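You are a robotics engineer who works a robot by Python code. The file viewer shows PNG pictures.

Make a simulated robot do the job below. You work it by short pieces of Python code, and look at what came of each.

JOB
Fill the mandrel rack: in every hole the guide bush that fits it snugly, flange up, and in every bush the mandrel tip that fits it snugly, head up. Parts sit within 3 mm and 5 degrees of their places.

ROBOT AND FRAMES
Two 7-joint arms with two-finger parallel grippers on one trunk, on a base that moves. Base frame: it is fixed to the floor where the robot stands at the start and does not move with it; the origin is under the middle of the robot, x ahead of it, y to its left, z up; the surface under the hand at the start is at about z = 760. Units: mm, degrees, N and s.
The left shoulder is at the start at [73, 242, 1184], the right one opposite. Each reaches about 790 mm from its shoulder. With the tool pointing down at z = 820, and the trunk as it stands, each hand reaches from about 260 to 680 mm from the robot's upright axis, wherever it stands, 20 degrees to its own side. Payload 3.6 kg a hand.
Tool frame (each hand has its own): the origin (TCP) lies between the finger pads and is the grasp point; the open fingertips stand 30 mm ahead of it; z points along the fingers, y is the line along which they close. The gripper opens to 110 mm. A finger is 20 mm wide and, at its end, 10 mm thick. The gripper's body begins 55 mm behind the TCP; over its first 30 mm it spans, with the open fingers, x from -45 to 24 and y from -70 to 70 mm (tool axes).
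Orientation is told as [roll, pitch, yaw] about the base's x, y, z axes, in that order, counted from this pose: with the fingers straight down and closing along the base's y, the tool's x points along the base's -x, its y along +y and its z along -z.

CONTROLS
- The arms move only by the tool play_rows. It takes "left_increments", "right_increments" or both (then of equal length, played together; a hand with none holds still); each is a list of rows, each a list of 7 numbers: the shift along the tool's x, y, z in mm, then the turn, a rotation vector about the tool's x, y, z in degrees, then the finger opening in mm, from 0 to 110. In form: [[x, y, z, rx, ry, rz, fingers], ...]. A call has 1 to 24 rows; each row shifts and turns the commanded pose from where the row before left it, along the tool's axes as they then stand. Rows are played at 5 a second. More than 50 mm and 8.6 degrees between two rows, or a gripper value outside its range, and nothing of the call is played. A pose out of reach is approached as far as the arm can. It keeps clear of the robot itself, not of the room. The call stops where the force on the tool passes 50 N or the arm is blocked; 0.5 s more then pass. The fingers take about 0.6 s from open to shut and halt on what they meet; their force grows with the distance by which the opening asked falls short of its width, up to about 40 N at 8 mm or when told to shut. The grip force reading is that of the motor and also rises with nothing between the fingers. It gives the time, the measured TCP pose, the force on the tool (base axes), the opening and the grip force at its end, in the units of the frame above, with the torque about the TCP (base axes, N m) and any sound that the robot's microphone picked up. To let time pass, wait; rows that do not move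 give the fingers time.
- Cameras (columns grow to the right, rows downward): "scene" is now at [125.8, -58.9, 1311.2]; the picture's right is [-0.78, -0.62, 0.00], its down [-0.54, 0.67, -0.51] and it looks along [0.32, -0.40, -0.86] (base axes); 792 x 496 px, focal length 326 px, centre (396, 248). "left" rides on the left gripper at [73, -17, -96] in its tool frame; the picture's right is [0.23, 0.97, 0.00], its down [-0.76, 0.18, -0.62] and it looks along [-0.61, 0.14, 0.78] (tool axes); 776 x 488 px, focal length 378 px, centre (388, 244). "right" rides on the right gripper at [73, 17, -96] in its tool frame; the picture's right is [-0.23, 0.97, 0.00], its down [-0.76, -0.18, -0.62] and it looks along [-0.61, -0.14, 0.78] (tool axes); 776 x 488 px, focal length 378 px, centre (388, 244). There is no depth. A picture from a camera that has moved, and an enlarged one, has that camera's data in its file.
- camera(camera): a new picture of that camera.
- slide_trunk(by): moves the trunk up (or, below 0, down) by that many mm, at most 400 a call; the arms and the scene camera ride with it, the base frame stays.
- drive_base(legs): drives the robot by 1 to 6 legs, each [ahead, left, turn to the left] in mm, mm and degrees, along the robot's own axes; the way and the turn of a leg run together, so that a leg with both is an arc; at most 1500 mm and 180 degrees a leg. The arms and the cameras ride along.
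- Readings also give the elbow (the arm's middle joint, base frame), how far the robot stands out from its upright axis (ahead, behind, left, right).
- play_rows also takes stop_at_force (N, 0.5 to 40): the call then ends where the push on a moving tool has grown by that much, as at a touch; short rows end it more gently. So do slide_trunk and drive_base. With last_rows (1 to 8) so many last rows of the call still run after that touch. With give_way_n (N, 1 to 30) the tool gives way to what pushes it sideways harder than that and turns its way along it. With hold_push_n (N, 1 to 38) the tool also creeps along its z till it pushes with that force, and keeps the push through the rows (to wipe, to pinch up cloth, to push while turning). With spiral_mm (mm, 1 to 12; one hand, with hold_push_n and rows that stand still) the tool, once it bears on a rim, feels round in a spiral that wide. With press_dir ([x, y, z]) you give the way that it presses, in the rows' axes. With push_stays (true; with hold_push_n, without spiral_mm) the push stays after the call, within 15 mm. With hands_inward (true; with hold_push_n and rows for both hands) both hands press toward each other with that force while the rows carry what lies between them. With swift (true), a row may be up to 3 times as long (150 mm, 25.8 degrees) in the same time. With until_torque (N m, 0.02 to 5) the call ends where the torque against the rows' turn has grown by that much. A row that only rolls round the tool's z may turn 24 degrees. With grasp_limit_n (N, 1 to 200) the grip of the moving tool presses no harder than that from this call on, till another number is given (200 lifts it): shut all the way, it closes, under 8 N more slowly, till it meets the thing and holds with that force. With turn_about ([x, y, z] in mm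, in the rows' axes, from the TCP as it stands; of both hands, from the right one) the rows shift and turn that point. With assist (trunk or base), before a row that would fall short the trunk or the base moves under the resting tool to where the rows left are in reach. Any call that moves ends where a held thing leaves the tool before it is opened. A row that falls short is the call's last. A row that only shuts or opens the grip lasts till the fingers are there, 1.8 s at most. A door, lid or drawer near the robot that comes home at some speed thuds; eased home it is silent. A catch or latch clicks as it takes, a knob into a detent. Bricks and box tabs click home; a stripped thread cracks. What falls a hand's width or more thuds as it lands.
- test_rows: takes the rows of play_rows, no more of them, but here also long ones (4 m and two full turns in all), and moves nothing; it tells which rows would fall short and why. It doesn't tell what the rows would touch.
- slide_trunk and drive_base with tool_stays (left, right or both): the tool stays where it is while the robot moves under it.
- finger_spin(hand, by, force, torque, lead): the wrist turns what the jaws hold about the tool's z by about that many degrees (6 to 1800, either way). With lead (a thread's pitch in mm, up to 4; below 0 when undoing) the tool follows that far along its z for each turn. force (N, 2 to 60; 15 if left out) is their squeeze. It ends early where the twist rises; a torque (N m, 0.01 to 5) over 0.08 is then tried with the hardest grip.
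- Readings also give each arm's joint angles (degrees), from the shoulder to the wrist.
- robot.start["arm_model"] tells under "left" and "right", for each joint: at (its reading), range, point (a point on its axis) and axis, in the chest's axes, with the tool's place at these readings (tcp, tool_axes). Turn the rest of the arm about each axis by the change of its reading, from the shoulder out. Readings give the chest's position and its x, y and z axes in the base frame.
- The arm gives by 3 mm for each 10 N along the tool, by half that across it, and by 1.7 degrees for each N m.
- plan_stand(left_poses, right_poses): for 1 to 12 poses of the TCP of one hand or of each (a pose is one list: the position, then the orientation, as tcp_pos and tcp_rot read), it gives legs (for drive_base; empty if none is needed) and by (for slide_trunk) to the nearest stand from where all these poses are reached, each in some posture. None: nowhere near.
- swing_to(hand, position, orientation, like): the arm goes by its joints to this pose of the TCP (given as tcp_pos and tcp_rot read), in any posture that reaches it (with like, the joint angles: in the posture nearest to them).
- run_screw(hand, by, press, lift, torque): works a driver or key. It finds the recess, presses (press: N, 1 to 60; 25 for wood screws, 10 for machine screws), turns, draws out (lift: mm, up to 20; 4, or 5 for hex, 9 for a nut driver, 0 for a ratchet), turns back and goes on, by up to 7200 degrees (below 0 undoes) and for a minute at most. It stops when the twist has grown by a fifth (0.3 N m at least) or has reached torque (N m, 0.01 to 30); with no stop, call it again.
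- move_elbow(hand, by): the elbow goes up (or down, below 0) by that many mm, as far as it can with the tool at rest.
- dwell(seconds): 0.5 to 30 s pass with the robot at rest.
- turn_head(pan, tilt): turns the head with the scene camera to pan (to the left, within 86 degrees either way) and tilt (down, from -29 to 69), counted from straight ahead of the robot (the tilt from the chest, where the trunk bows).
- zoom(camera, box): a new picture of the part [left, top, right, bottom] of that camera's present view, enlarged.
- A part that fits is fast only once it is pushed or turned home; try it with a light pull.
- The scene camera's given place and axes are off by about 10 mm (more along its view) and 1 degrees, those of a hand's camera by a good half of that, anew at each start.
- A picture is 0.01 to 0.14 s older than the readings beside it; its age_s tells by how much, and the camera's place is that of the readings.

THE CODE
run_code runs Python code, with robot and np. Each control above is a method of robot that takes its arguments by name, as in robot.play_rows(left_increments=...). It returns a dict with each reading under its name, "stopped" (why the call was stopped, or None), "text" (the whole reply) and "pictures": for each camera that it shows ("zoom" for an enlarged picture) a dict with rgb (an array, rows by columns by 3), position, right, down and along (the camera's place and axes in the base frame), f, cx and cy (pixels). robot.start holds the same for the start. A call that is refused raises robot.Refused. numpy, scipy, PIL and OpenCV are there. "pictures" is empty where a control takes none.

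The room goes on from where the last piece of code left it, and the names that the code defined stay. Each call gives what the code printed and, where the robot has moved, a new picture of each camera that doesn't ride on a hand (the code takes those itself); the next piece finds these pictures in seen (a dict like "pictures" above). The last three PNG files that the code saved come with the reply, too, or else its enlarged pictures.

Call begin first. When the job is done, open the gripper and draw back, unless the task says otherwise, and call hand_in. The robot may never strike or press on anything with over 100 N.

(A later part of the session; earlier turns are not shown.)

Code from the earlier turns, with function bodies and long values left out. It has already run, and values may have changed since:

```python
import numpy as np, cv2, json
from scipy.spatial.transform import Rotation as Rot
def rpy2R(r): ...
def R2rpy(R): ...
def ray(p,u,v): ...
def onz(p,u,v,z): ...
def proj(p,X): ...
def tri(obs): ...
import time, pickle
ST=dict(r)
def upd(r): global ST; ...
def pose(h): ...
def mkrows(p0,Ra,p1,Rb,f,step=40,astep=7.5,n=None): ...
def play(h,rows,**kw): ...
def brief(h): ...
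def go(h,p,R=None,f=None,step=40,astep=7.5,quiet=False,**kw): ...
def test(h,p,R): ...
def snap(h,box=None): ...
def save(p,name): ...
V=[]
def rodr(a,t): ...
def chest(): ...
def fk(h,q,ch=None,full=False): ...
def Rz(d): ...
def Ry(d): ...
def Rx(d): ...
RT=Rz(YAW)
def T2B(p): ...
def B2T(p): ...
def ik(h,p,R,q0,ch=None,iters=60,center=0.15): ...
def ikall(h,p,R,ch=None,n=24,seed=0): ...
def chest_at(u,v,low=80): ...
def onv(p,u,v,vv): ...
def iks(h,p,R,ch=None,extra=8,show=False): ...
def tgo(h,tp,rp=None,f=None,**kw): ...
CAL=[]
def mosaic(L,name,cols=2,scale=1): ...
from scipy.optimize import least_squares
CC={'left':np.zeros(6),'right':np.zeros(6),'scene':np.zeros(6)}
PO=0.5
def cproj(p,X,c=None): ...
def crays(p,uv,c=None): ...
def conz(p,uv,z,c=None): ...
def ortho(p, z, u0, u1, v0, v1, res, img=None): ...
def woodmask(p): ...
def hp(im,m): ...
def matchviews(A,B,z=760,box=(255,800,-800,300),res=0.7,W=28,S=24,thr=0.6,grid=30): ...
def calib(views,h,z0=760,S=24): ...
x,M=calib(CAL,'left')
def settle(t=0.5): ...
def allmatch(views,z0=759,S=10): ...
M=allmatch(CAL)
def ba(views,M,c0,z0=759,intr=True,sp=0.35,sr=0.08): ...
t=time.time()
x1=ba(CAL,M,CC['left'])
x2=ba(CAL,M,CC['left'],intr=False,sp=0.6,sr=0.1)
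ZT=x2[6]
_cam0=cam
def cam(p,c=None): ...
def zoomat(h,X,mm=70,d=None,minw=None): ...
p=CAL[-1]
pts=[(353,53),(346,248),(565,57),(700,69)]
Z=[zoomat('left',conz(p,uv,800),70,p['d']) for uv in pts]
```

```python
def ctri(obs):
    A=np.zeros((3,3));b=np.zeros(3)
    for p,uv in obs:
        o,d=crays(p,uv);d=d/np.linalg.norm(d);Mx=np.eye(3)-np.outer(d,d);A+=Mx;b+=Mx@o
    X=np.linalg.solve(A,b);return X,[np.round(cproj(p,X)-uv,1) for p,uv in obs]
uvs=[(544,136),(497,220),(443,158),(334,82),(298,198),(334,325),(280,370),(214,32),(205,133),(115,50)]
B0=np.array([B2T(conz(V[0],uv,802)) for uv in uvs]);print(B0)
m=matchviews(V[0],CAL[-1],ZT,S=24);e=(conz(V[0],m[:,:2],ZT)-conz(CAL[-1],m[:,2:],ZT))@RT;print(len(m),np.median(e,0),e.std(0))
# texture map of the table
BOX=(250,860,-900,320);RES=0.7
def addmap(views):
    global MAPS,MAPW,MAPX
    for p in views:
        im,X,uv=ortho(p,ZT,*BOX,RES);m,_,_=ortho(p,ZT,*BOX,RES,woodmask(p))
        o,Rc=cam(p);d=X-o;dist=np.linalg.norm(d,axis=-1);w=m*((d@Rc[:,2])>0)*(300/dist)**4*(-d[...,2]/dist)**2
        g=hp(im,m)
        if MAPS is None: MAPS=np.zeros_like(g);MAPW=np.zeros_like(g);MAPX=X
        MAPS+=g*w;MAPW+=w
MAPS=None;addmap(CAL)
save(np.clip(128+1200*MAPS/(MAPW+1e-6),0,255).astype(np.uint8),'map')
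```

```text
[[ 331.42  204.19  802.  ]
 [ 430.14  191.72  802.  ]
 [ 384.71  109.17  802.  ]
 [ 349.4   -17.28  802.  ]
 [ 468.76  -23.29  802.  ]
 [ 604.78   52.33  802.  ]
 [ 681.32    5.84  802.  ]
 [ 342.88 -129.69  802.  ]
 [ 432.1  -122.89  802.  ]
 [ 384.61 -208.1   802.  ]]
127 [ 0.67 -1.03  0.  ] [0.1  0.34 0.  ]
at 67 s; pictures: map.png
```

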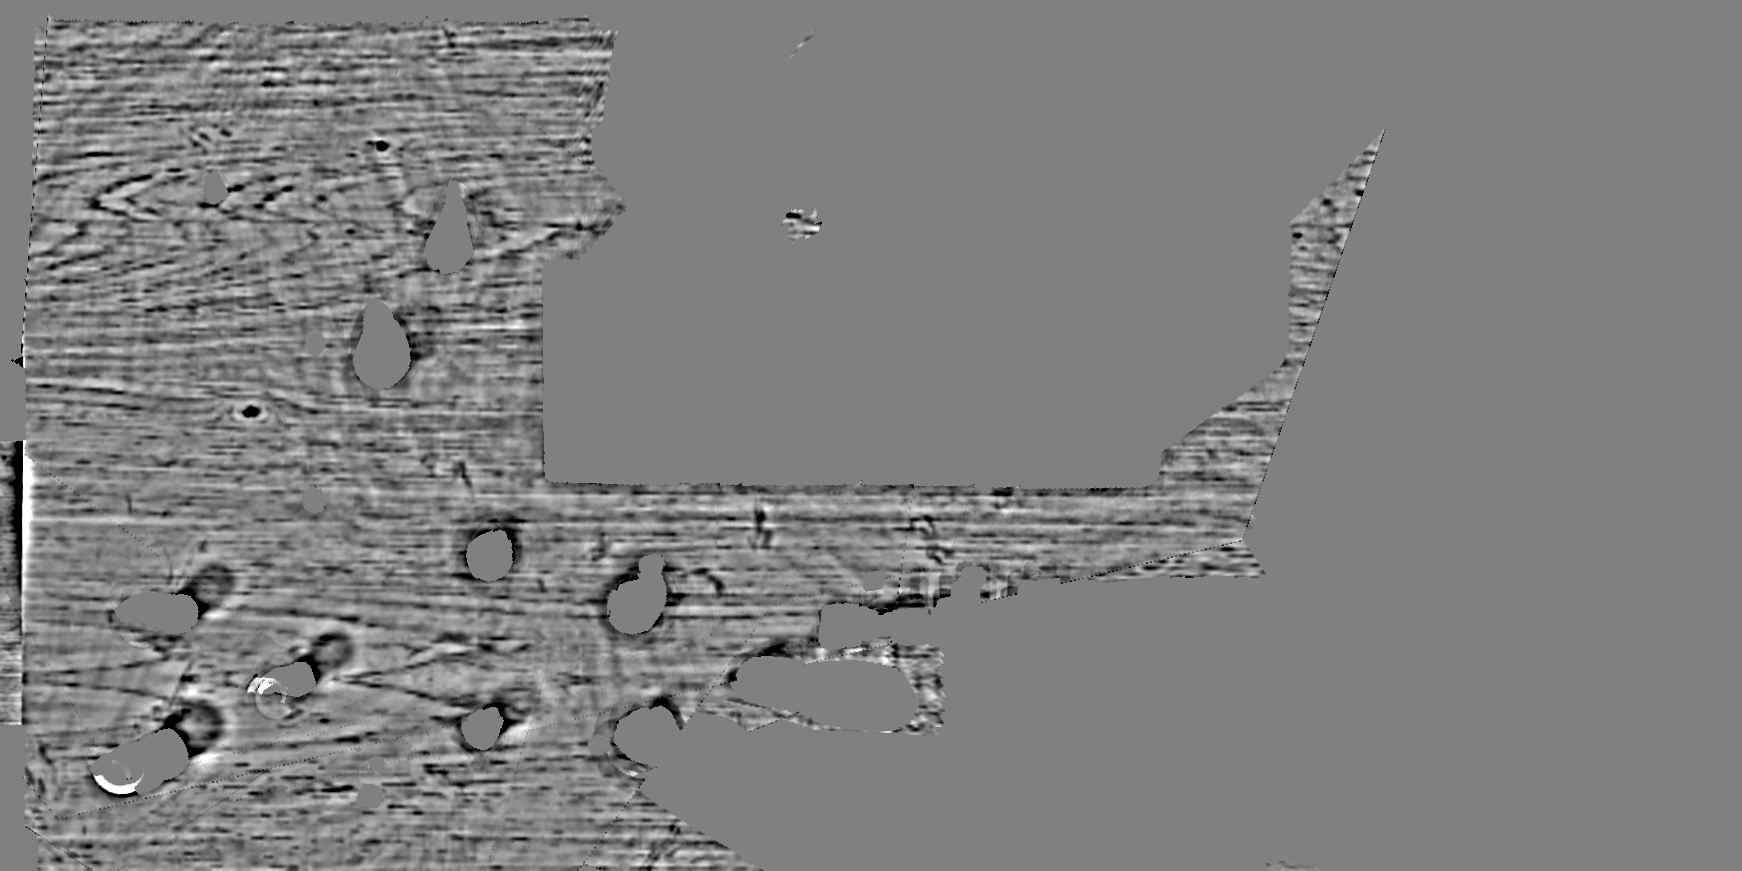

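```python
def mapmatch(p,W=28,S=12,grid=24,thr=0.55):
    im,X,uv=ortho(p,ZT,*BOX,RES);m,_,_=ortho(p,ZT,*BOX,RES,woodmask(p));o,Rc=cam(p)
    m=m*(((X-o)@Rc[:,2])>0)*(np.linalg.norm(X-o,axis=-1)<600)
    ga=hp(im,m);gb=(MAPS/(MAPW+1e-6)).astype(np.float32);mb=MAPW>1e-3;out=[]
    H,Wd=ga.shape
    for y in range(W+S,H-W-S,grid):
        for x in range(W+S,Wd-W-S,grid):
            if m[y-W:y+W+1,x-W:x+W+1].mean()<0.97 or mb[y-W:y+W+1,x-W:x+W+1].mean()<0.95: continue
            rr=cv2.matchTemplate(gb[y-W-S:y+W+S+1,x-W-S:x+W+S+1],ga[y-W:y+W+1,x-W:x+W+1],cv2.TM_CCOEFF_NORMED)
            _,mx,_,(i,j)=cv2.minMaxLoc(rr)
            if mx<thr or i in(0,2*S) or j in (0,2*S): continue
            Hh=np.array([[rr[j,i+1]-2*mx+rr[j,i-1],(rr[j+1,i+1]+rr[j-1,i-1]-rr[j+1,i-1]-rr[j-1,i+1])/4],[0,rr[j+1,i]-2*mx+rr[j-1,i]]]);Hh[1,0]=Hh[0,1]
            if np.linalg.eigvalsh(-Hh)[0]<0.003: continue
            dd=-np.linalg.solve(Hh,[(rr[j,i+1]-rr[j,i-1])/2,(rr[j+1,i]-rr[j-1,i])/2])
            if np.abs(dd).max()>1.2: continue
            out.append(np.r_[uv[y,x],X[y,x]+RT@np.array([-(j-S+dd[1])*RES,-(i-S+dd[0])*RES,0])])
    return np.array(out).reshape(-1,5)
def register(p,quiet=False):
    p['d']=np.zeros(6);m=mapmatch(p)
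    if len(m)<6:
        print('register: few',len(m));return p
    def res(d):
        p['d']=d;e=((cproj(p,m[:,2:])-m[:,:2])/0.25).ravel()
        return np.r_[np.sign(e)*np.sqrt(2*np.log1p(e**2/2))*0.7,d/([0.6]*3+[0.1]*3)]
    s=least_squares(res,np.zeros(6));p['d']=s.x
    if not quiet: print('reg',len(m),s.x,'res px',np.median(np.abs(cproj(p,m[:,2:])-m[:,:2])).round(2))
    return p
def gripmask(p):
    im=cv2.GaussianBlur(p['rgb'],(0,0),1.5).astype(float);r,g,b=im[...,0],im[...,1],im[...,2]
    return cv2.morphologyEx(((g>r*1.15)&(g>b*1.0)).astype(np.uint8),cv2.MORPH_CLOSE,np.ones((9,9),np.uint8))
def visible(p,X,r):
    a=np.linspace(0,2*np.pi,16);uv=cproj(p,np.array(X)+r*np.c_[np.cos(a),np.sin(a),0*a]).round().astype(int)
    H,W=p['rgb'].shape[:2]
    if uv.min()<0 or uv[:,0].max()>=W or uv[:,1].max()>=H: return False
    return gripmask(p)[uv[:,1],uv[:,0]].sum()==0
BZ={i:[] for i in range(10)};SV=[]
def survey_b():
    settle();p=register(snap('left'));SV.append(p);got=[]
    for i,b in enumerate(B0):
        X=T2B(b)
        if visible(p,X,23) and np.linalg.norm(X-cam(p)[0])<400:
            BZ[i].append(zoomat('left',X-[0,0,14],80,p['d']));got.append(i)
    print('got',got)
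survey_b()
for tp,rp in [((570,30,930),[0,10,0]),((560,80,930),[0,0,-30]),((380,120,920),[0,20,0]),((350,150,930),[0,15,-40]),((350,-100,920),[0,15,0]),((340,-170,900),[0,0,0]),((380,-80,940),[0,10,-60])]:
    if tgo('left',tp,rp,quiet=True) is not None: survey_b()
print({i:len(v) for i,v in BZ.items()});print(brief('left'))
mosaic(SV,'cal',cols=3,scale=0.66)
```

```text
reg 277 [-1.24 -0.03 -0.43  0.01  0.11 -0.03] res px 0.03
got [0, 1, 2, 4, 5, 6]
reg 222 [-1.03  1.24 -0.34  0.06 -0.05  0.04] res px 0.03
got [5, 6]
left p=[ 554.4 -127.5  932.2] rot=[  0.1  -0.4 -51.1] F=[ 0.6  0.3 -0.2] T=[-0.02  0.    0.03] gap=109.9 gf=0.0 q=[  65.2   43.2  -45.    78.5  108.9 -129.8   38.9] elb=[ 327.8   51.  1063.2] err 4.0 mm 0.4 deg 
reg 224 [ 0.63  0.48 -0.13 -0.04 -0.04  0.07] res px 0.02
got [5, 6]
left p=[394.1 -24.3 919.2] rot=[  0.2  19.9 -20.8] F=[-0.3 -0.6  0.1] T=[ 0.01  0.   -0.02] gap=109.9 gf=0.2 q=[  61.5   70.7  -60.9  106.7  135.9 -131.    82. ] elb=[ 265.5  169.3 1118. ] err 3.8 mm 0.3 deg 
reg 117 [-0.53  0.28  0.13  0.04  0.01  0.02] res px 0.06
got [0, 1, 2, 3]
reg 137 [-0.35  0.71 -0.15  0.09 -0.    0.21] res px 0.05
got [0, 1, 2]
left p=[ 287.2 -215.2  921.9] rot=[ -0.1  14.9 -21.2] F=[ 0.2 -0.2 -1.4] T=[0.03 0.   0.03] gap=109.9 gf=0.1 q=[  69.3   46.   -72.4  124.3  130.8 -126.8  120.9] elb=[ 328.2   56.3 1077.1] err 5.5 mm 0.2 deg 
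reg 106 [-1.55 -0.03 -0.27  0.05  0.06  0.05] res px 0.07
got [1, 3, 4, 7, 8]
left p=[ 259.2 -281.   901.8] rot=[  0.2   0.  -20.7] F=[ 0.3 -0.3  0.6] T=[ 0.02  0.03 -0.01] gap=109.9 gf=0.1 q=[  67.8   33.6  -77.6  128.8  111.6 -126.9  135.2] elb=[ 332.9   -7.  1045.7] err 3.3 mm 0.4 deg 
reg 93 [-0.64 -0.04  0.44 -0.01 -0.07 -0.02] res px 0.06
got [3, 7, 8, 9]
left p=[ 329.  -215.4  940.8] rot=[ -0.3  10.2 -81.2] F=[-0.4 -0.9 -0.5] T=[0.   0.03 0.  ] gap=109.9 gf=0.2 q=[  74.9   43.   -73.7  122.8  132.2 -139.7   70.4] elb=[ 341.    38.7 1091.2] err 5.4 mm 0.4 deg 
reg 135 [-0.66  0.52  0.34 -0.11  0.03 -0.06] res px 0.05
got [4, 5, 7, 8, 9]
{0: 3, 1: 4, 2: 3, 3: 3, 4: 3, 5: 4, 6: 3, 7: 3, 8: 3, 9: 2}
left p=[ 328.8 -215.7  940.7] rot=[ -0.2  10.3 -81.1] F=[ 0.2 -0.1 -0.2] T=[0.   0.04 0.02] gap=109.9 gf=0.0 q=[  74.9   42.9  -73.8  122.8  132.2 -139.8   70.6] elb=[ 341.    38.7 1091.2]
at 82 s; pictures: scene, cal.png
```

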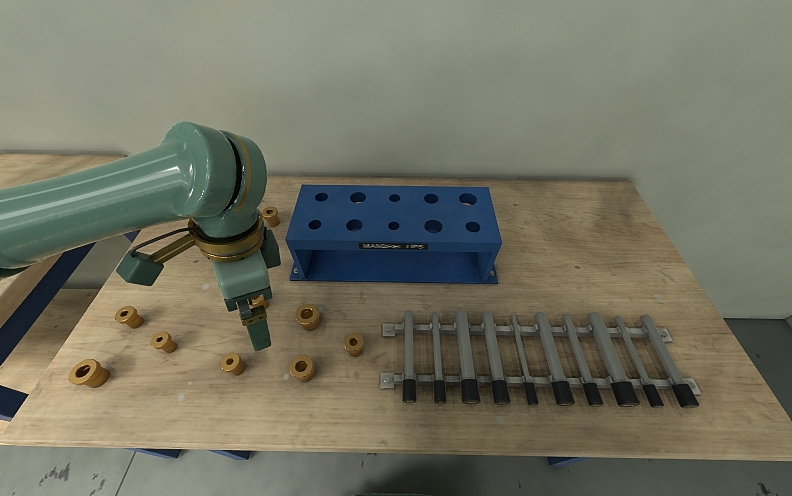

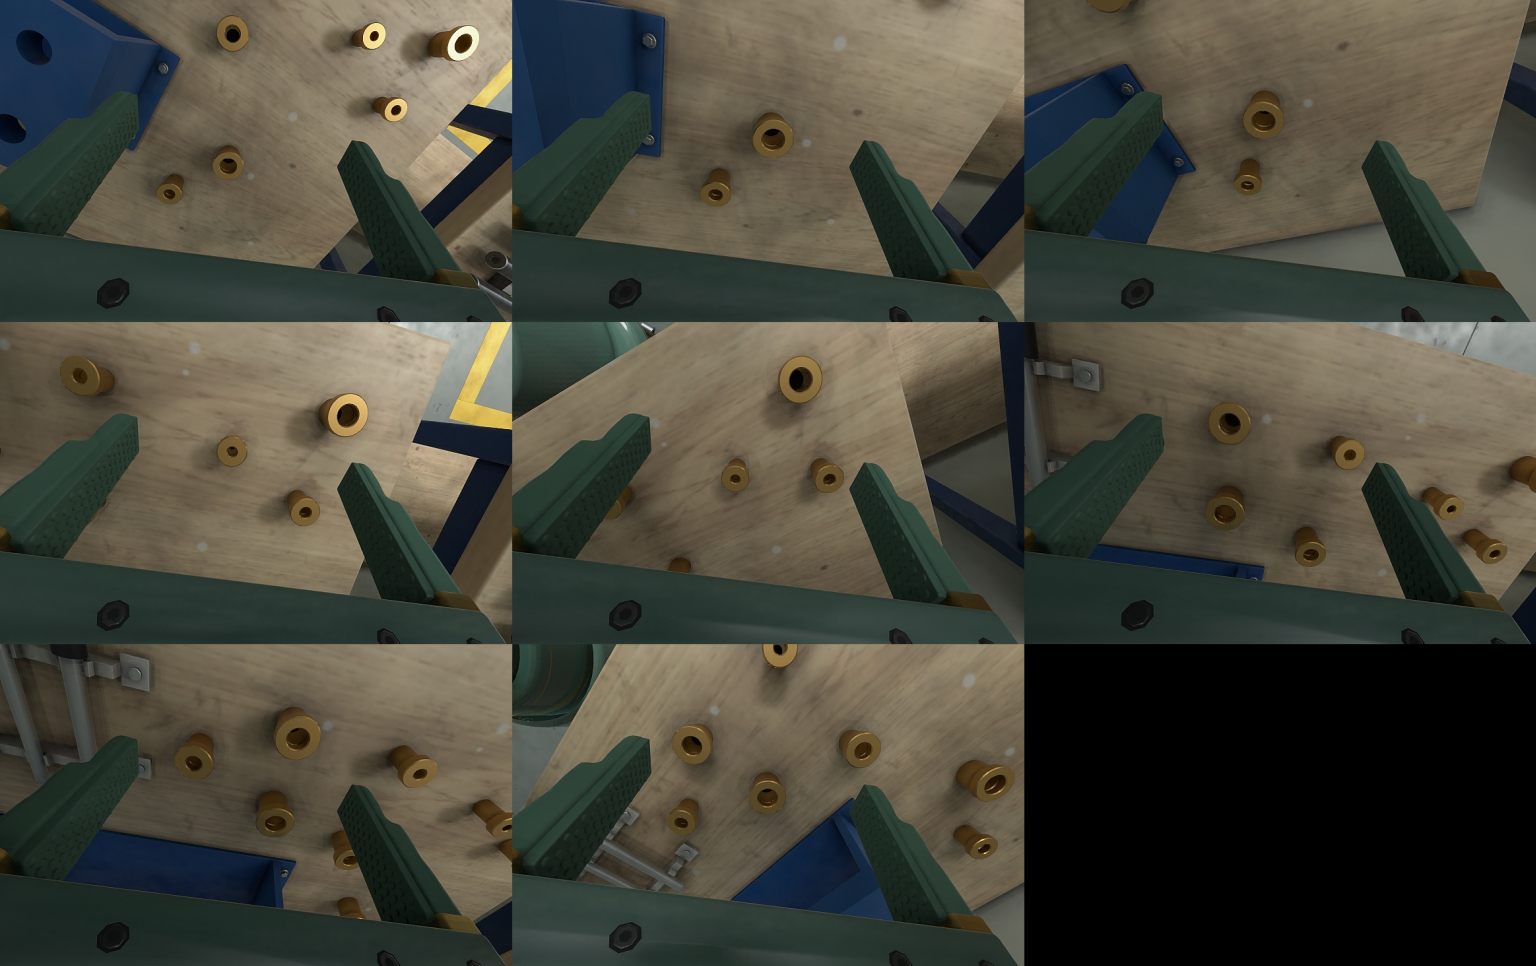

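```python
from scipy import ndimage as ndi
def gradmag(rgb,s=1.0):
    im=np.log(rgb.astype(np.float32)+10);im=cv2.GaussianBlur(im,(0,0),s)
    gx=cv2.Sobel(im,cv2.CV_32F,1,0)/8;gy=cv2.Sobel(im,cv2.CV_32F,0,1)/8
    return np.sqrt((gx**2+gy**2).sum(-1))
def circ(P):
    c=np.linalg.lstsq(np.c_[2*P[:,:2],np.ones(len(P))],(P[:,:2]**2).sum(1),rcond=None)[0]
    x=np.r_[c[:2],np.sqrt(c[2]+c[:2]@c[:2])]
    s=least_squares(lambda x:np.hypot(*(P[:,:2]-x[:2]).T)-x[2],x,loss='cauchy',f_scale=0.1)
    return s.x,np.median(np.abs(s.fun))
def radial_edges(p,c,z,r,w,n=120,G=None,amin=0,amax=360):
    if G is None: G=gradmag(p['rgb'])
    a=np.radians(np.linspace(amin,amax,n,endpoint=False));rs=np.linspace(r-w,r+w,61)
    X=np.stack([c[0]+np.outer(np.cos(a),rs),c[1]+np.outer(np.sin(a),rs),np.full((n,61),z)],-1)
    uv=cproj(p,X);g=ndi.map_coordinates(G,[uv[...,1],uv[...,0]],order=3,prefilter=False,mode='constant')
    k=g.argmax(1);ok=(k>0)&(k<60)&(g.max(1)>0.012)
    return uv[np.arange(n),k][ok]
def face(p,X,z=802):
    G=gradmag(p['rgb']);best=None
    for thr in (0.012,0.008,0.005,0.02):
        lab,n=ndi.label(G<thr)
        for i,sl in enumerate(ndi.find_objects(lab)):
            m=lab==i+1
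            if m.sum()<5000 or m.sum()>100000: continue
            cs,hi=cv2.findContours(m.astype(np.uint8),cv2.RETR_CCOMP,cv2.CHAIN_APPROX_NONE)
            cs=sorted(cs,key=cv2.contourArea,reverse=True)
            if len(cs)<2 or cv2.contourArea(cs[1])<1000: continue
            (xo,eo),(xi,ei)=[circ(conz(p,c[:,0].astype(float),z)) for c in cs[:2]]
            sc=eo+ei+np.hypot(*(xo[:2]-xi[:2]))
            if np.hypot(*(xo[:2]-X[:2]))<10 and (best is None or sc<best[0]): best=(sc,xo,xi)
        if best and best[0]<0.4: break
    if best is None: return None
    _,xo,xi=best
    return radial_edges(p,xo,z,xo[2]+0.2,0.4,G=G),radial_edges(p,xi,z,xi[2]-0.2,0.4,G=G),best
BU={}
for i in range(10):
    F=[(p,face(p,T2B(B0[i]))) for p in BZ[i]];F=[(p,f) for p,f in F if f is not None and f[2][0]<1]
    def res(x): return np.concatenate([np.hypot(*(conz(p,f[k],x[2])[:,:2]-x[:2]).T)-x[3+k] for p,f in F for k in(0,1)])
    s=least_squares(res,np.r_[T2B(B0[i]),16,8],loss='cauchy',f_scale=0.1)
    BU[i]=s.x
    print(i,len(F),'T',B2T(s.x[:3]),'Dface %.2f dface %.2f'%(2*s.x[3],2*s.x[4]),'res %.3f'%np.median(np.abs(s.fun)),[round(f[2][0],2) for p,f in F])
```

```text
0 3 T [330.72 206.82 799.03] Dface 36.42 dface 21.14 res 0.028 [np.float64(0.16), np.float64(0.1), np.float64(0.09)]
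1 4 T [429.94 195.25 799.09] Dface 28.91 dface 13.65 res 0.017 [np.float64(0.11), np.float64(0.1), np.float64(0.11), np.float64(0.22)]
2 3 T [383.95 111.62 799.09] Dface 25.93 dface 10.65 res 0.017 [np.float64(0.11), np.float64(0.12), np.float64(0.11)]
3 3 T [348.85 -16.92 799.14] Dface 27.42 dface 12.14 res 0.030 [np.float64(0.23), np.float64(0.12), np.float64(0.33)]
4 3 T [469.35 -22.32 799.03] Dface 33.41 dface 18.15 res 0.017 [np.float64(0.11), np.float64(0.24), np.float64(0.21)]
5 4 T [607.36  53.56 799.07] Dface 39.39 dface 24.13 res 0.019 [np.float64(0.14), np.float64(0.11), np.float64(0.23), np.float64(0.24)]
6 3 T [684.98   6.4  799.14] Dface 31.91 dface 16.63 res 0.015 [np.float64(0.19), np.float64(0.27), np.float64(0.38)]
7 3 T [ 343.3  -131.28  798.99] Dface 34.91 dface 19.65 res 0.027 [np.float64(0.14), np.float64(0.17), np.float64(0.18)]
8 3 T [ 434.41 -123.3   799.01] Dface 37.92 dface 22.66 res 0.025 [np.float64(0.19), np.float64(0.34), np.float64(0.19)]
9 2 T [ 384.4  -209.74  799.1 ] Dface 30.42 dface 15.14 res 0.029 [np.float64(0.27), np.float64(0.28)]
at 82 s; pictures: none, as the robot has not moved
```

```python
def silh_profile(p,c,zs,rs,G=None):
    # gradient along the two outline sides of an upright cylinder, as function of radius and height
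    if G is None: G=gradmag(p['rgb'])
    o,_=cam(p);d=o[:2]-np.array(c[:2]);D=np.linalg.norm(d);a0=np.arctan2(d[1],d[0]);out=[]
    for s in(1,-1):
        a=a0+s*np.arccos(np.clip(rs/D,-1,1))
        X=np.stack([np.tile(c[0]+rs*np.cos(a),(len(zs),1)),np.tile(c[1]+rs*np.sin(a),(len(zs),1)),np.tile(zs[:,None],(1,len(rs)))],-1)
        uv=cproj(p,X);out.append(ndi.map_coordinates(G,[uv[...,1],uv[...,0]],order=1))
    return out
def drawcirc(im,p,c,z,r,col=(255,0,0),n=60):
    a=np.linspace(0,2*np.pi,n,endpoint=False);uv=cproj(p,np.c_[c[0]+r*np.cos(a),c[1]+r*np.sin(a),z+0*a])
    for u in uv: cv2.circle(im,(int(round(u[0])),int(round(u[1]))),1,col,-1)
ims=[]
for i in range(10):
    c=BU[i];ang=[np.degrees(np.arctan2(np.hypot(*(cam(p)[0][:2]-c[:2])),cam(p)[0][2]-780)) for p in BZ[i]]
    p=BZ[i][int(np.argmax(ang))];rs=np.arange(c[3]-6,c[3]+2,0.05)
    g=silh_profile(p,c,np.arange(764,772,0.5),rs);g2=silh_profile(p,c,np.arange(792,797,0.5),rs[rs>c[3]+0.2])
    print(i,'view %.0f'%max(ang),'Dface %.2f body %.2f flange %.2f'%(2*c[3],sum(rs[x.mean(0).argmax()] for x in g),sum(rs[rs>c[3]+0.2][x.mean(0).argmax()] for x in g2)))
    if i in(1,4,5,6):
        im=p['rgb'].copy();drawcirc(im,p,c,c[2]-10,c[3]+0.8);drawcirc(im,p,c,762,c[3]-3,(0,255,0));ims.append(im)
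mosaic(ims,'z')
```

```text
0 view 39 Dface 36.42 body 30.42 flange 38.37
1 view 54 Dface 28.91 body 22.81 flange 30.86
2 view 26 Dface 25.93 body 20.03 flange 27.93
3 view 41 Dface 27.42 body 21.12 flange 29.37
4 view 39 Dface 33.41 body 31.31 flange 35.26
5 view 47 Dface 39.39 body 36.89 flange 41.19
6 view 42 Dface 31.91 body 29.41 flange 33.66
7 view 23 Dface 34.91 body 30.01 flange 37.06
8 view 40 Dface 37.92 body 31.97 flange 39.72
9 view 34 Dface 30.42 body 24.42 flange 32.27
at 82 s; pictures: z.png
```

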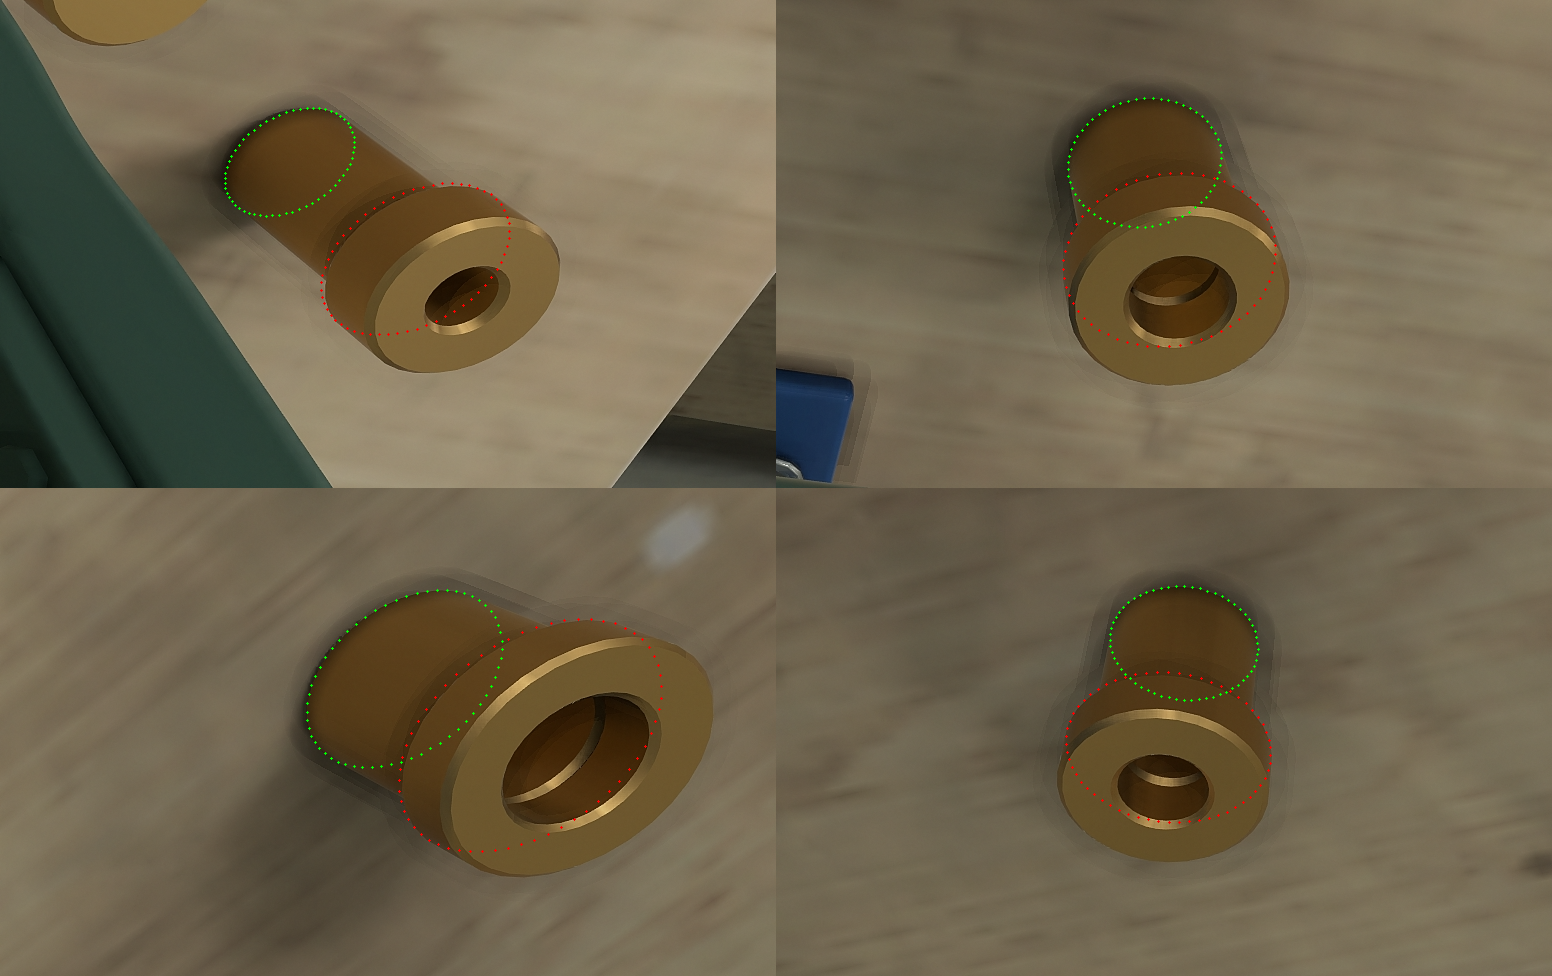

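```python
ZR=880
H0={}
for r_,u in enumerate((608,686)):
    for k,v in enumerate((-118,-194,-270,-346,-422)): H0[r_*5+k]=np.array([u,v,ZR],float)
RV=[]
tgo('left',(400,-100,1020),[0,0,-20],quiet=True)
if tgo('left',(560,-190,1020),[0,5,0]) is not None:
    settle();p=register(snap('left'));RV.append(p);save(p,'a')
print(tri([(CAL[0],490,360),(CAL[1],1088-776,382)]))
print(ctri([(CAL[0],(490,275)),(CAL[1],(1036-776,282))]),ctri([(CAL[0],(459,332)),(CAL[1],(1034-776,350))]))
```

```text
left p=[ 454.1 -383.1 1018.7] rot=[  0.    5.5 -21. ] F=[-0.1 -0.1  0.1] T=[ 0.01 -0.01  0.  ] gap=109.9 gf=0.1 q=[  93.9   14.6  -77.1   69.   132.1 -128.6   99.9] elb=[ 363.6 -123.2 1163.9] err 5.2 mm 0.5 deg 
reg 109 [-0.96 -0.09 -0.29 -0.03  0.06 -0.01] res px 0.03
(array([ 587.95, -328.51,  904.97]), [array([-0. , -0.1]), array([-0. ,  0.1])])
(array([ 475.64, -326.28,  890.69]), [array([0. , 0.1]), array([ 0. , -0.2])]) (array([ 544.14, -352.01,  890.56]), [array([0. , 0.1]), array([ 0. , -0.2])])
at 85 s; pictures: scene, a.png
```

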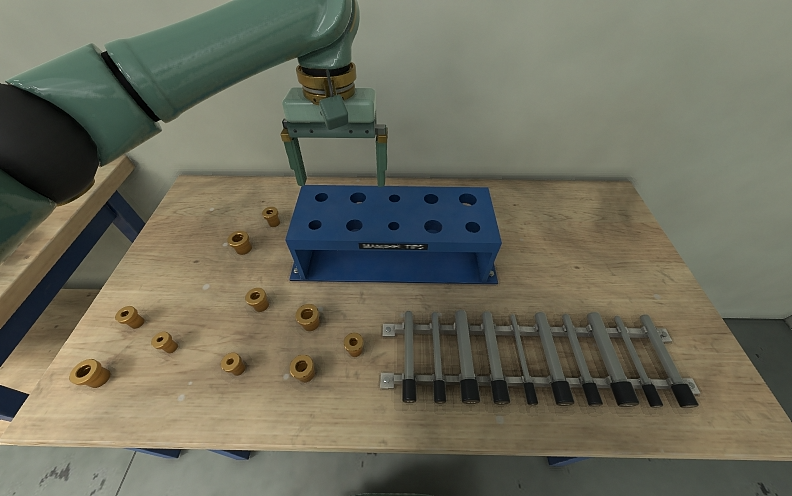

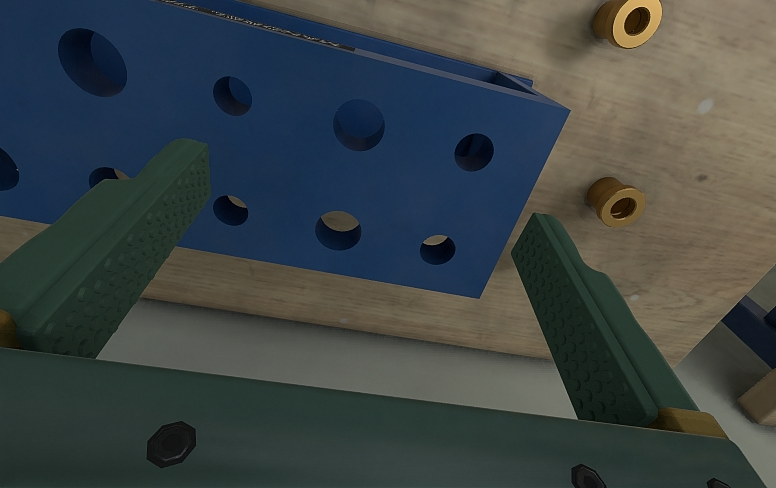

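```python
ZR=890.6
hh=[B2T(conz(p,uv,ZR)) for uv in [(474,152),(358,125),(232,96),(92,62),(437,250),(338,230),(230,210)]];print(np.array(hh))
dv=(hh[3]-hh[0])/3
for k in range(5): H0[k]=hh[0]+k*dv;H0[5+k]=hh[4]+k*dv
HZ={i:[] for i in range(10)}
def survey_h():
    settle();p=register(snap('left'));RV.append(p);got=[]
    for i,b in H0.items():
        X=T2B(b)
        if visible(p,X,18) and np.linalg.norm(X-cam(p)[0])<380:
            HZ[i].append(zoomat('left',X,55,p['d']));got.append(i)
    print('got',got)
survey_h()
for tp,rp in [((500,-120,1000),[0,0,-20]),((520,-290,1020),[0,0,0])]:
    if tgo('left',tp,rp,quiet=True) is not None: survey_h()
def basepos(): return B2T(ST['robot x, y, heading'][:2]+[0])[:2]
def drive_to(u,v,**kw):
    x,y,hd=ST['robot x, y, heading'];d=Rz(hd).T@(T2B([u,v,0])-[x,y,0])
    if np.hypot(*d[:2])<3: return
    r=upd(robot.drive_base(legs=[[float(d[0]),float(d[1]),0]],**kw))
    print('base',basepos(),ST['robot x, y, heading'][2],r['stopped'] or '')
    return r
tgo('left',(520,-190,1020),[0,0,0],quiet=True)
drive_to(10,-480)
survey_h()
for tp,rp in [((570,-400,1020),[0,5,0]),((500,-330,1020),[0,0,-30]),((500,-450,1020),[0,0,20])]:
    if tgo('left',tp,rp,quiet=True) is not None: survey_h()
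print({i:len(v) for i,v in HZ.items()});print(brief('left'))
mosaic(RV[1:],'cal',cols=3,scale=0.66)
```

```text
[[ 561.19 -133.42  890.6 ]
 [ 561.02 -204.27  890.6 ]
 [ 561.02 -274.31  890.6 ]
 [ 560.13 -344.73  890.6 ]
 [ 633.95 -133.9   890.6 ]
 [ 632.85 -204.14  890.6 ]
 [ 633.09 -274.58  890.6 ]]
reg 110 [-0.23  0.41 -0.18  0.05  0.05  0.02] res px 0.02
got [0, 1, 2, 3, 5, 6]
left p=[ 423.2 -286.8 1000.4] rot=[  0.2  -0.3 -40.9] F=[ 0.7  1.6 -1.3] T=[-0.02  0.    0.  ] gap=109.9 gf=0.2 q=[  85.8   34.8  -71.3  100.8  127.6 -128.9   89.5] elb=[ 361.8  -10.4 1129.8] err 4.5 mm 0.4 deg 
reg 186 [ 0.41  0.08 -0.15 -0.01 -0.02 -0.02] res px 0.02
got [0, 1, 5, 6, 7]
reg 41 [-0.37 -0.36 -0.35 -0.03  0.01  0.01] res px 0.05
got [1, 2, 3, 6, 7, 8]
base [   9.4  -481.84] -21.1 
reg 30 [-0.17  0.61 -0.79  0.01  0.03 -0.03] res px 0.05
got [0, 1, 3, 4, 8, 9]
reg 13 [ 0.42 -0.41  0.26  0.03 -0.07  0.01] res px 0.08
got [1, 2, 3, 4, 5, 8, 9]
left p=[ 346.4 -485.4 1022.8] rot=[ -0.3  -0.6 -51.2] F=[ 0.2 -0.1 -0.8] T=[ 0.03 -0.02 -0.03] gap=109.9 gf=0.1 q=[  87.1   34.   -70.   101.7  131.4 -131.8   83. ] elb=[ 296.4 -207.9 1140.6] err 4.0 mm 0.7 deg 
reg 24 [ 0.1   0.26 -0.21  0.04 -0.02 -0.04] res px 0.06
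got [1, 2, 3, 4, 5, 6, 8, 9]
left p=[ 307.3 -600.1 1017.3] rot=[ 0.   0.  -0.9] F=[0.3 0.3 0. ] T=[-0.01  0.01 -0.04] gap=109.9 gf=0.1 q=[  97.2   15.1  -83.5   88.7  128.6 -118.5  133.4] elb=[ 298.3 -313.5 1179.5] err 3.3 mm 0.1 deg 
reg 59 [ 0.1   0.43 -0.1   0.01  0.02 -0.  ] res px 0.05
got [3, 4, 7, 8, 9]
{0: 3, 1: 6, 2: 4, 3: 6, 4: 4, 5: 4, 6: 4, 7: 3, 8: 5, 9: 4}
left p=[ 307.3 -600.  1017.3] rot=[ 0.   0.  -0.9] F=[-0.8  0.1  0.5] T=[-0.02 -0.03 -0.01] gap=109.9 gf=0.0 q=[  97.1   15.2  -83.5   88.7  128.5 -118.5  133.3] elb=[ 298.3 -313.5 1179.5]
at 99 s; pictures: scene, cal.png
```

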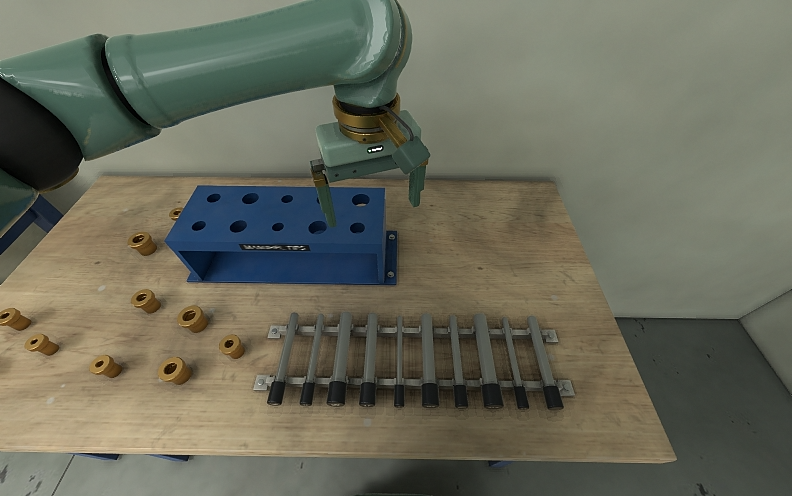

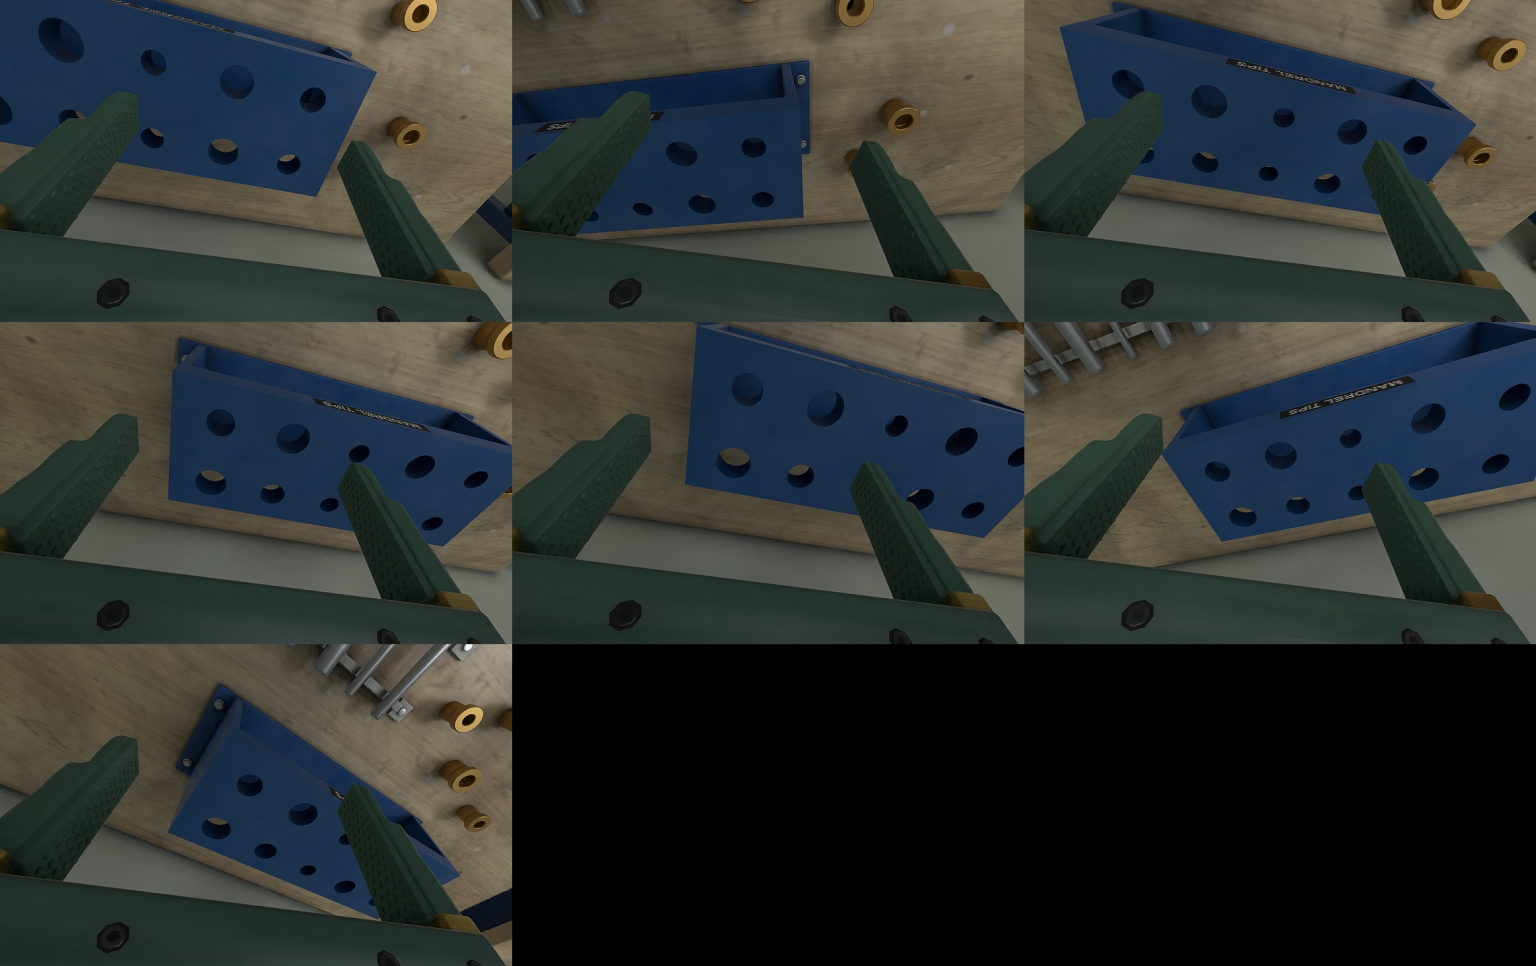

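```python
def holeedge(p,X,z):
    G=gradmag(p['rgb'],1.2)
    a=np.linspace(0,2*np.pi,120,endpoint=False);rs=np.arange(20,8,-0.05)
    P=np.stack([X[0]+np.outer(np.cos(a),rs),X[1]+np.outer(np.sin(a),rs),np.full((120,len(rs)),z)],-1)
    uv=cproj(p,P);g=ndi.map_coordinates(G,[uv[...,1],uv[...,0]],order=1)
    pts=[]
    for k in range(120):
        j=np.argmax(g[k]>0.03)
        if j>0: pts.append(P[k,j])
    x,e=circ(np.array(pts))
    uv=radial_edges(p,x,z,x[2]-0.2,0.5,G=G);x,e=circ(conz(p,uv,z))
    return uv,x,e
HO={};HF={}
for i in range(10):
    F=[(p,holeedge(p,T2B(H0[i]),ZR)) for p in HZ[i]];HF[i]=F
    def res(x): return np.concatenate([np.hypot(*(conz(p,f[0],x[2])[:,:2]-x[:2]).T)-x[3] for p,f in F])
    s=least_squares(res,np.r_[T2B(H0[i]),F[0][1][1][2]],loss='cauchy',f_scale=0.1);HO[i]=s.x
    print(i,'T',B2T(s.x[:3]),'D %.2f'%(2*s.x[3]),'res %.3f'%np.median(np.abs(s.fun)),np.array([2*f[1][2] for p,f in F]))
ho=sorted(range(10),key=lambda i:HO[i][3]);bo=sorted(range(10),key=lambda i:BU[i][3])
for a_,b_ in zip(ho,bo): print('hole',a_,'%.2f'%(2*HO[a_][3]),'bush',b_,'%.2f'%(2*BU[b_][3]-6))
mosaic([HZ[0][0],HZ[6][0],HZ[3][3],HZ[9][1]],'z')
```

```text
0 T [ 561.19 -133.75  891.11] D 23.59 res 0.042 [23.67 23.67 23.61]
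1 T [ 560.89 -203.77  891.14] D 29.58 res 0.073 [29.68 29.67 29.69 29.63 29.59 29.64]
2 T [ 560.68 -273.81  891.18] D 20.63 res 0.113 [20.68 20.7  20.6  20.65]
3 T [ 560.35 -343.88  891.14] D 32.53 res 0.088 [32.68 32.73 32.63 32.55 32.64 32.57]
4 T [ 560.12 -413.82  891.04] D 26.59 res 0.039 [26.65 26.57 26.66 26.63]
5 T [ 633.19 -134.01  891.13] D 25.07 res 0.077 [25.18 25.15 25.09 25.12]
6 T [ 632.86 -204.02  891.21] D 31.04 res 0.099 [31.17 31.14 31.18 31.1 ]
7 T [ 632.71 -274.15  891.08] D 22.06 res 0.038 [22.14 22.19 22.07]
8 T [ 632.49 -344.06  890.96] D 28.06 res 0.051 [28.23 28.13 28.08 28.13 28.09]
9 T [ 632.18 -414.12  890.97] D 34.06 res 0.060 [34.12 34.05 34.17 34.09]
hole 2 20.63 bush 2 19.93
hole 7 22.06 bush 3 21.42
hole 0 23.59 bush 1 22.91
hole 5 25.07 bush 9 24.42
hole 4 26.59 bush 6 25.91
hole 8 28.06 bush 4 27.41
hole 1 29.58 bush 7 28.91
hole 6 31.04 bush 0 30.42
hole 3 32.53 bush 8 31.92
hole 9 34.06 bush 5 33.39
at 99 s; pictures: z.png
```

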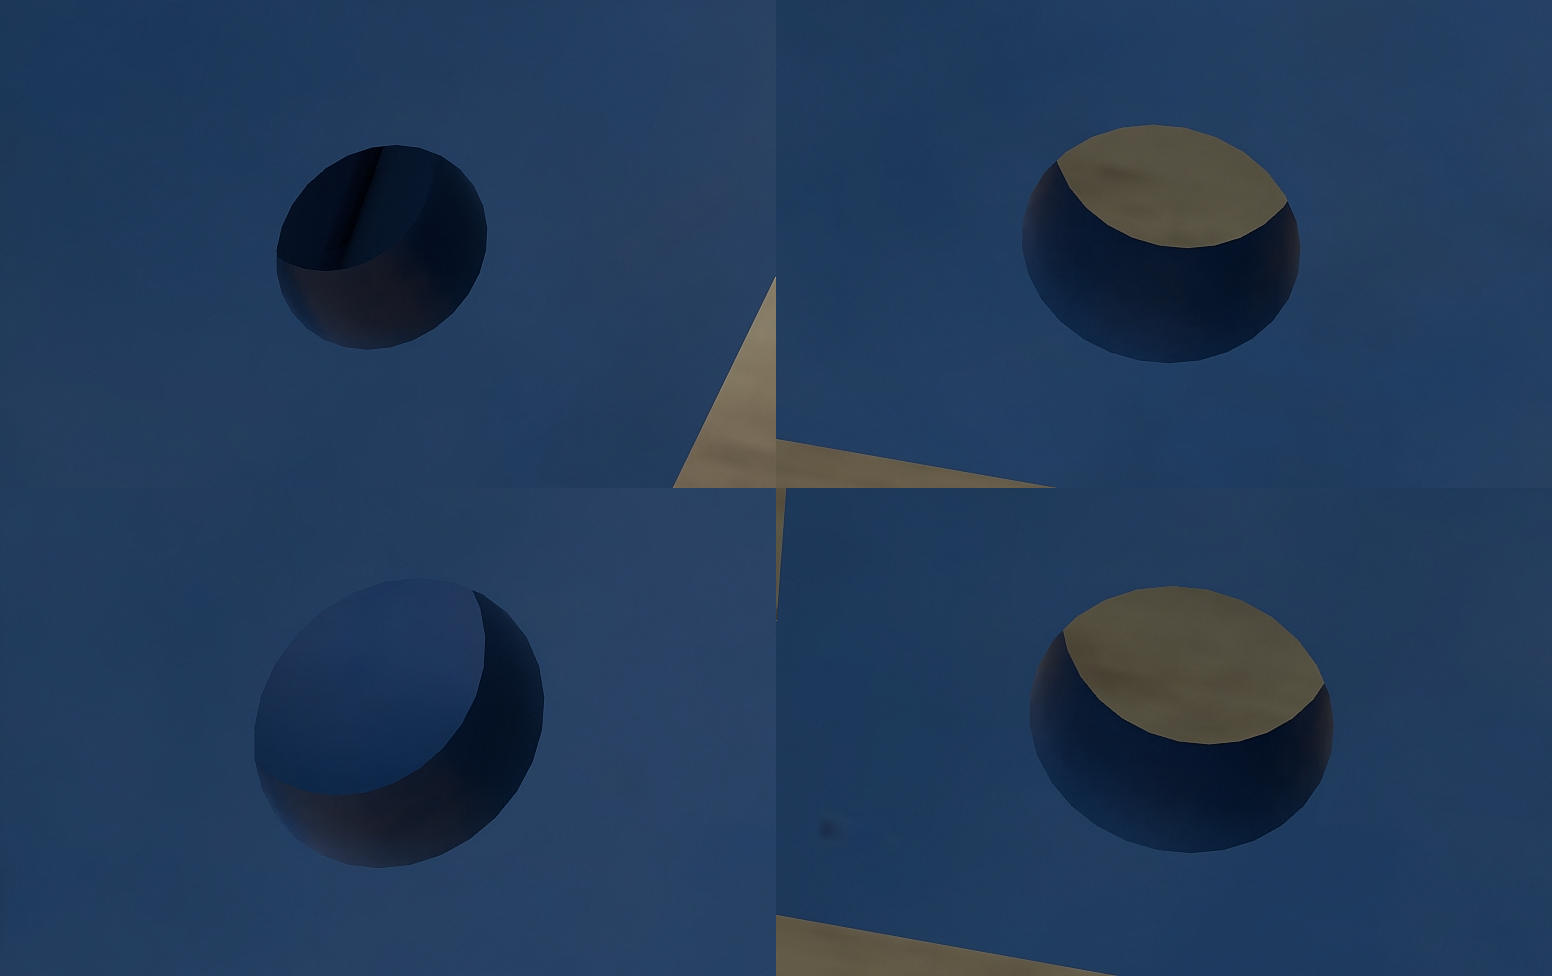

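```python
PAIR=dict(zip(ho,bo))
addmap(RV+SV)
MV=[]
M0=[np.array([400,-298-k*48.6,781.]) for k in range(10)]
MZ={i:[] for i in range(10)}
def survey_m():
    settle();p=register(snap('left'));MV.append(p);addmap([p]);got=[]
    for i,b in enumerate(M0):
        X=T2B(b)
        if all(visible(p,T2B(b+[du,0,0]),16) for du in(-70,-30,20,60)) and np.linalg.norm(X-cam(p)[0])<380:
            MZ[i].append(zoomat('left',X,190,p['d']));got.append(i)
    print('got',got)
for tp,rp in [((380,-330,950),[0,12,10]),((380,-430,950),[0,12,10]),((370,-530,950),[0,12,10])]:
    if tgo('left',tp,rp,quiet=True) is not None: survey_m()
tgo('left',(380,-400,950),[0,12,10],quiet=True)
drive_to(-20,-700)
survey_m()
for tp,rp in [((370,-710,950),[0,12,10]),((370,-560,930),[0,5,-60]),((380,-430,950),[0,5,-60])]:
    if tgo('left',tp,rp,quiet=True) is not None: survey_m()
print({i:len(v) for i,v in MZ.items()});print(brief('left'))
mosaic(MV,'cal',cols=2)
```

```text
reg 100 [ 0.65 -0.28 -0.34 -0.01 -0.01  0.01] res px 0.05
got [0, 1]
left p=[ 203.5 -536.1  950.5] rot=[  0.3  12.2 -10.9] F=[0.1 0.4 0. ] T=[-0.01 -0.02 -0.01] gap=109.9 gf=0.1 q=[  86.    24.2  -85.   111.   128.9 -113.7  134. ] elb=[ 301.7 -258.4 1121.3] err 3.3 mm 0.4 deg 
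reg 69 [-0.16  0.42 -0.47  0.04  0.08 -0.04] res px 0.05
got [1, 2, 3]
left p=[ 152.  -630.3  949.6] rot=[  0.5  11.8 -10.9] F=[-1.   0.   0.6] T=[ 0.02 -0.06  0.  ] gap=109.9 gf=0.1 q=[  87.5    5.1  -87.1   98.7  127.  -111.1  139.4] elb=[ 280.1 -362.4 1121.5] err 4.6 mm 0.5 deg 
reg 66 [ 1.48 -1.   -0.24 -0.01 -0.09 -0.05] res px 0.05
got [3, 4, 6]
base [ -18.68 -691.63] -20.7 
reg 68 [-0.75 -0.3  -0.16  0.01  0.07 -0.01] res px 0.04
got [4, 5, 6, 7, 8]
reg 96 [ 0.04 -0.79 -0.13 -0.01  0.03 -0.01] res px 0.03
got [6, 8, 9]
reg 144 [-0.69  0.37 -0.03  0.01  0.09  0.06] res px 0.05
got [5, 6, 7]
left p=[ 204.2 -538.5  949.9] rot=[ -0.6   5.2 -81.1] F=[ 0.  -0.6 -0.6] T=[-0.02 -0.02 -0.02] gap=109.9 gf=0.1 q=[  68.5   56.1  -62.7  122.6  126.6 -132.8   50.2] elb=[ 144.2 -275.6 1096.3] err 3.6 mm 0.6 deg 
reg 105 [-0.85  0.8  -0.78  0.06  0.11 -0.  ] res px 0.03
got [3, 4]
{0: 1, 1: 2, 2: 1, 3: 3, 4: 3, 5: 2, 6: 4, 7: 2, 8: 2, 9: 1}
left p=[ 204.1 -538.4  949.8] rot=[ -0.5   5.  -81.1] F=[-0.3  0.5  0. ] T=[0.   0.03 0.  ] gap=109.9 gf=0.1 q=[  68.5   56.   -62.8  122.6  126.6 -132.8   50.4] elb=[ 139.6 -277.5 1095.3]
at 114 s; pictures: scene, cal.png
```

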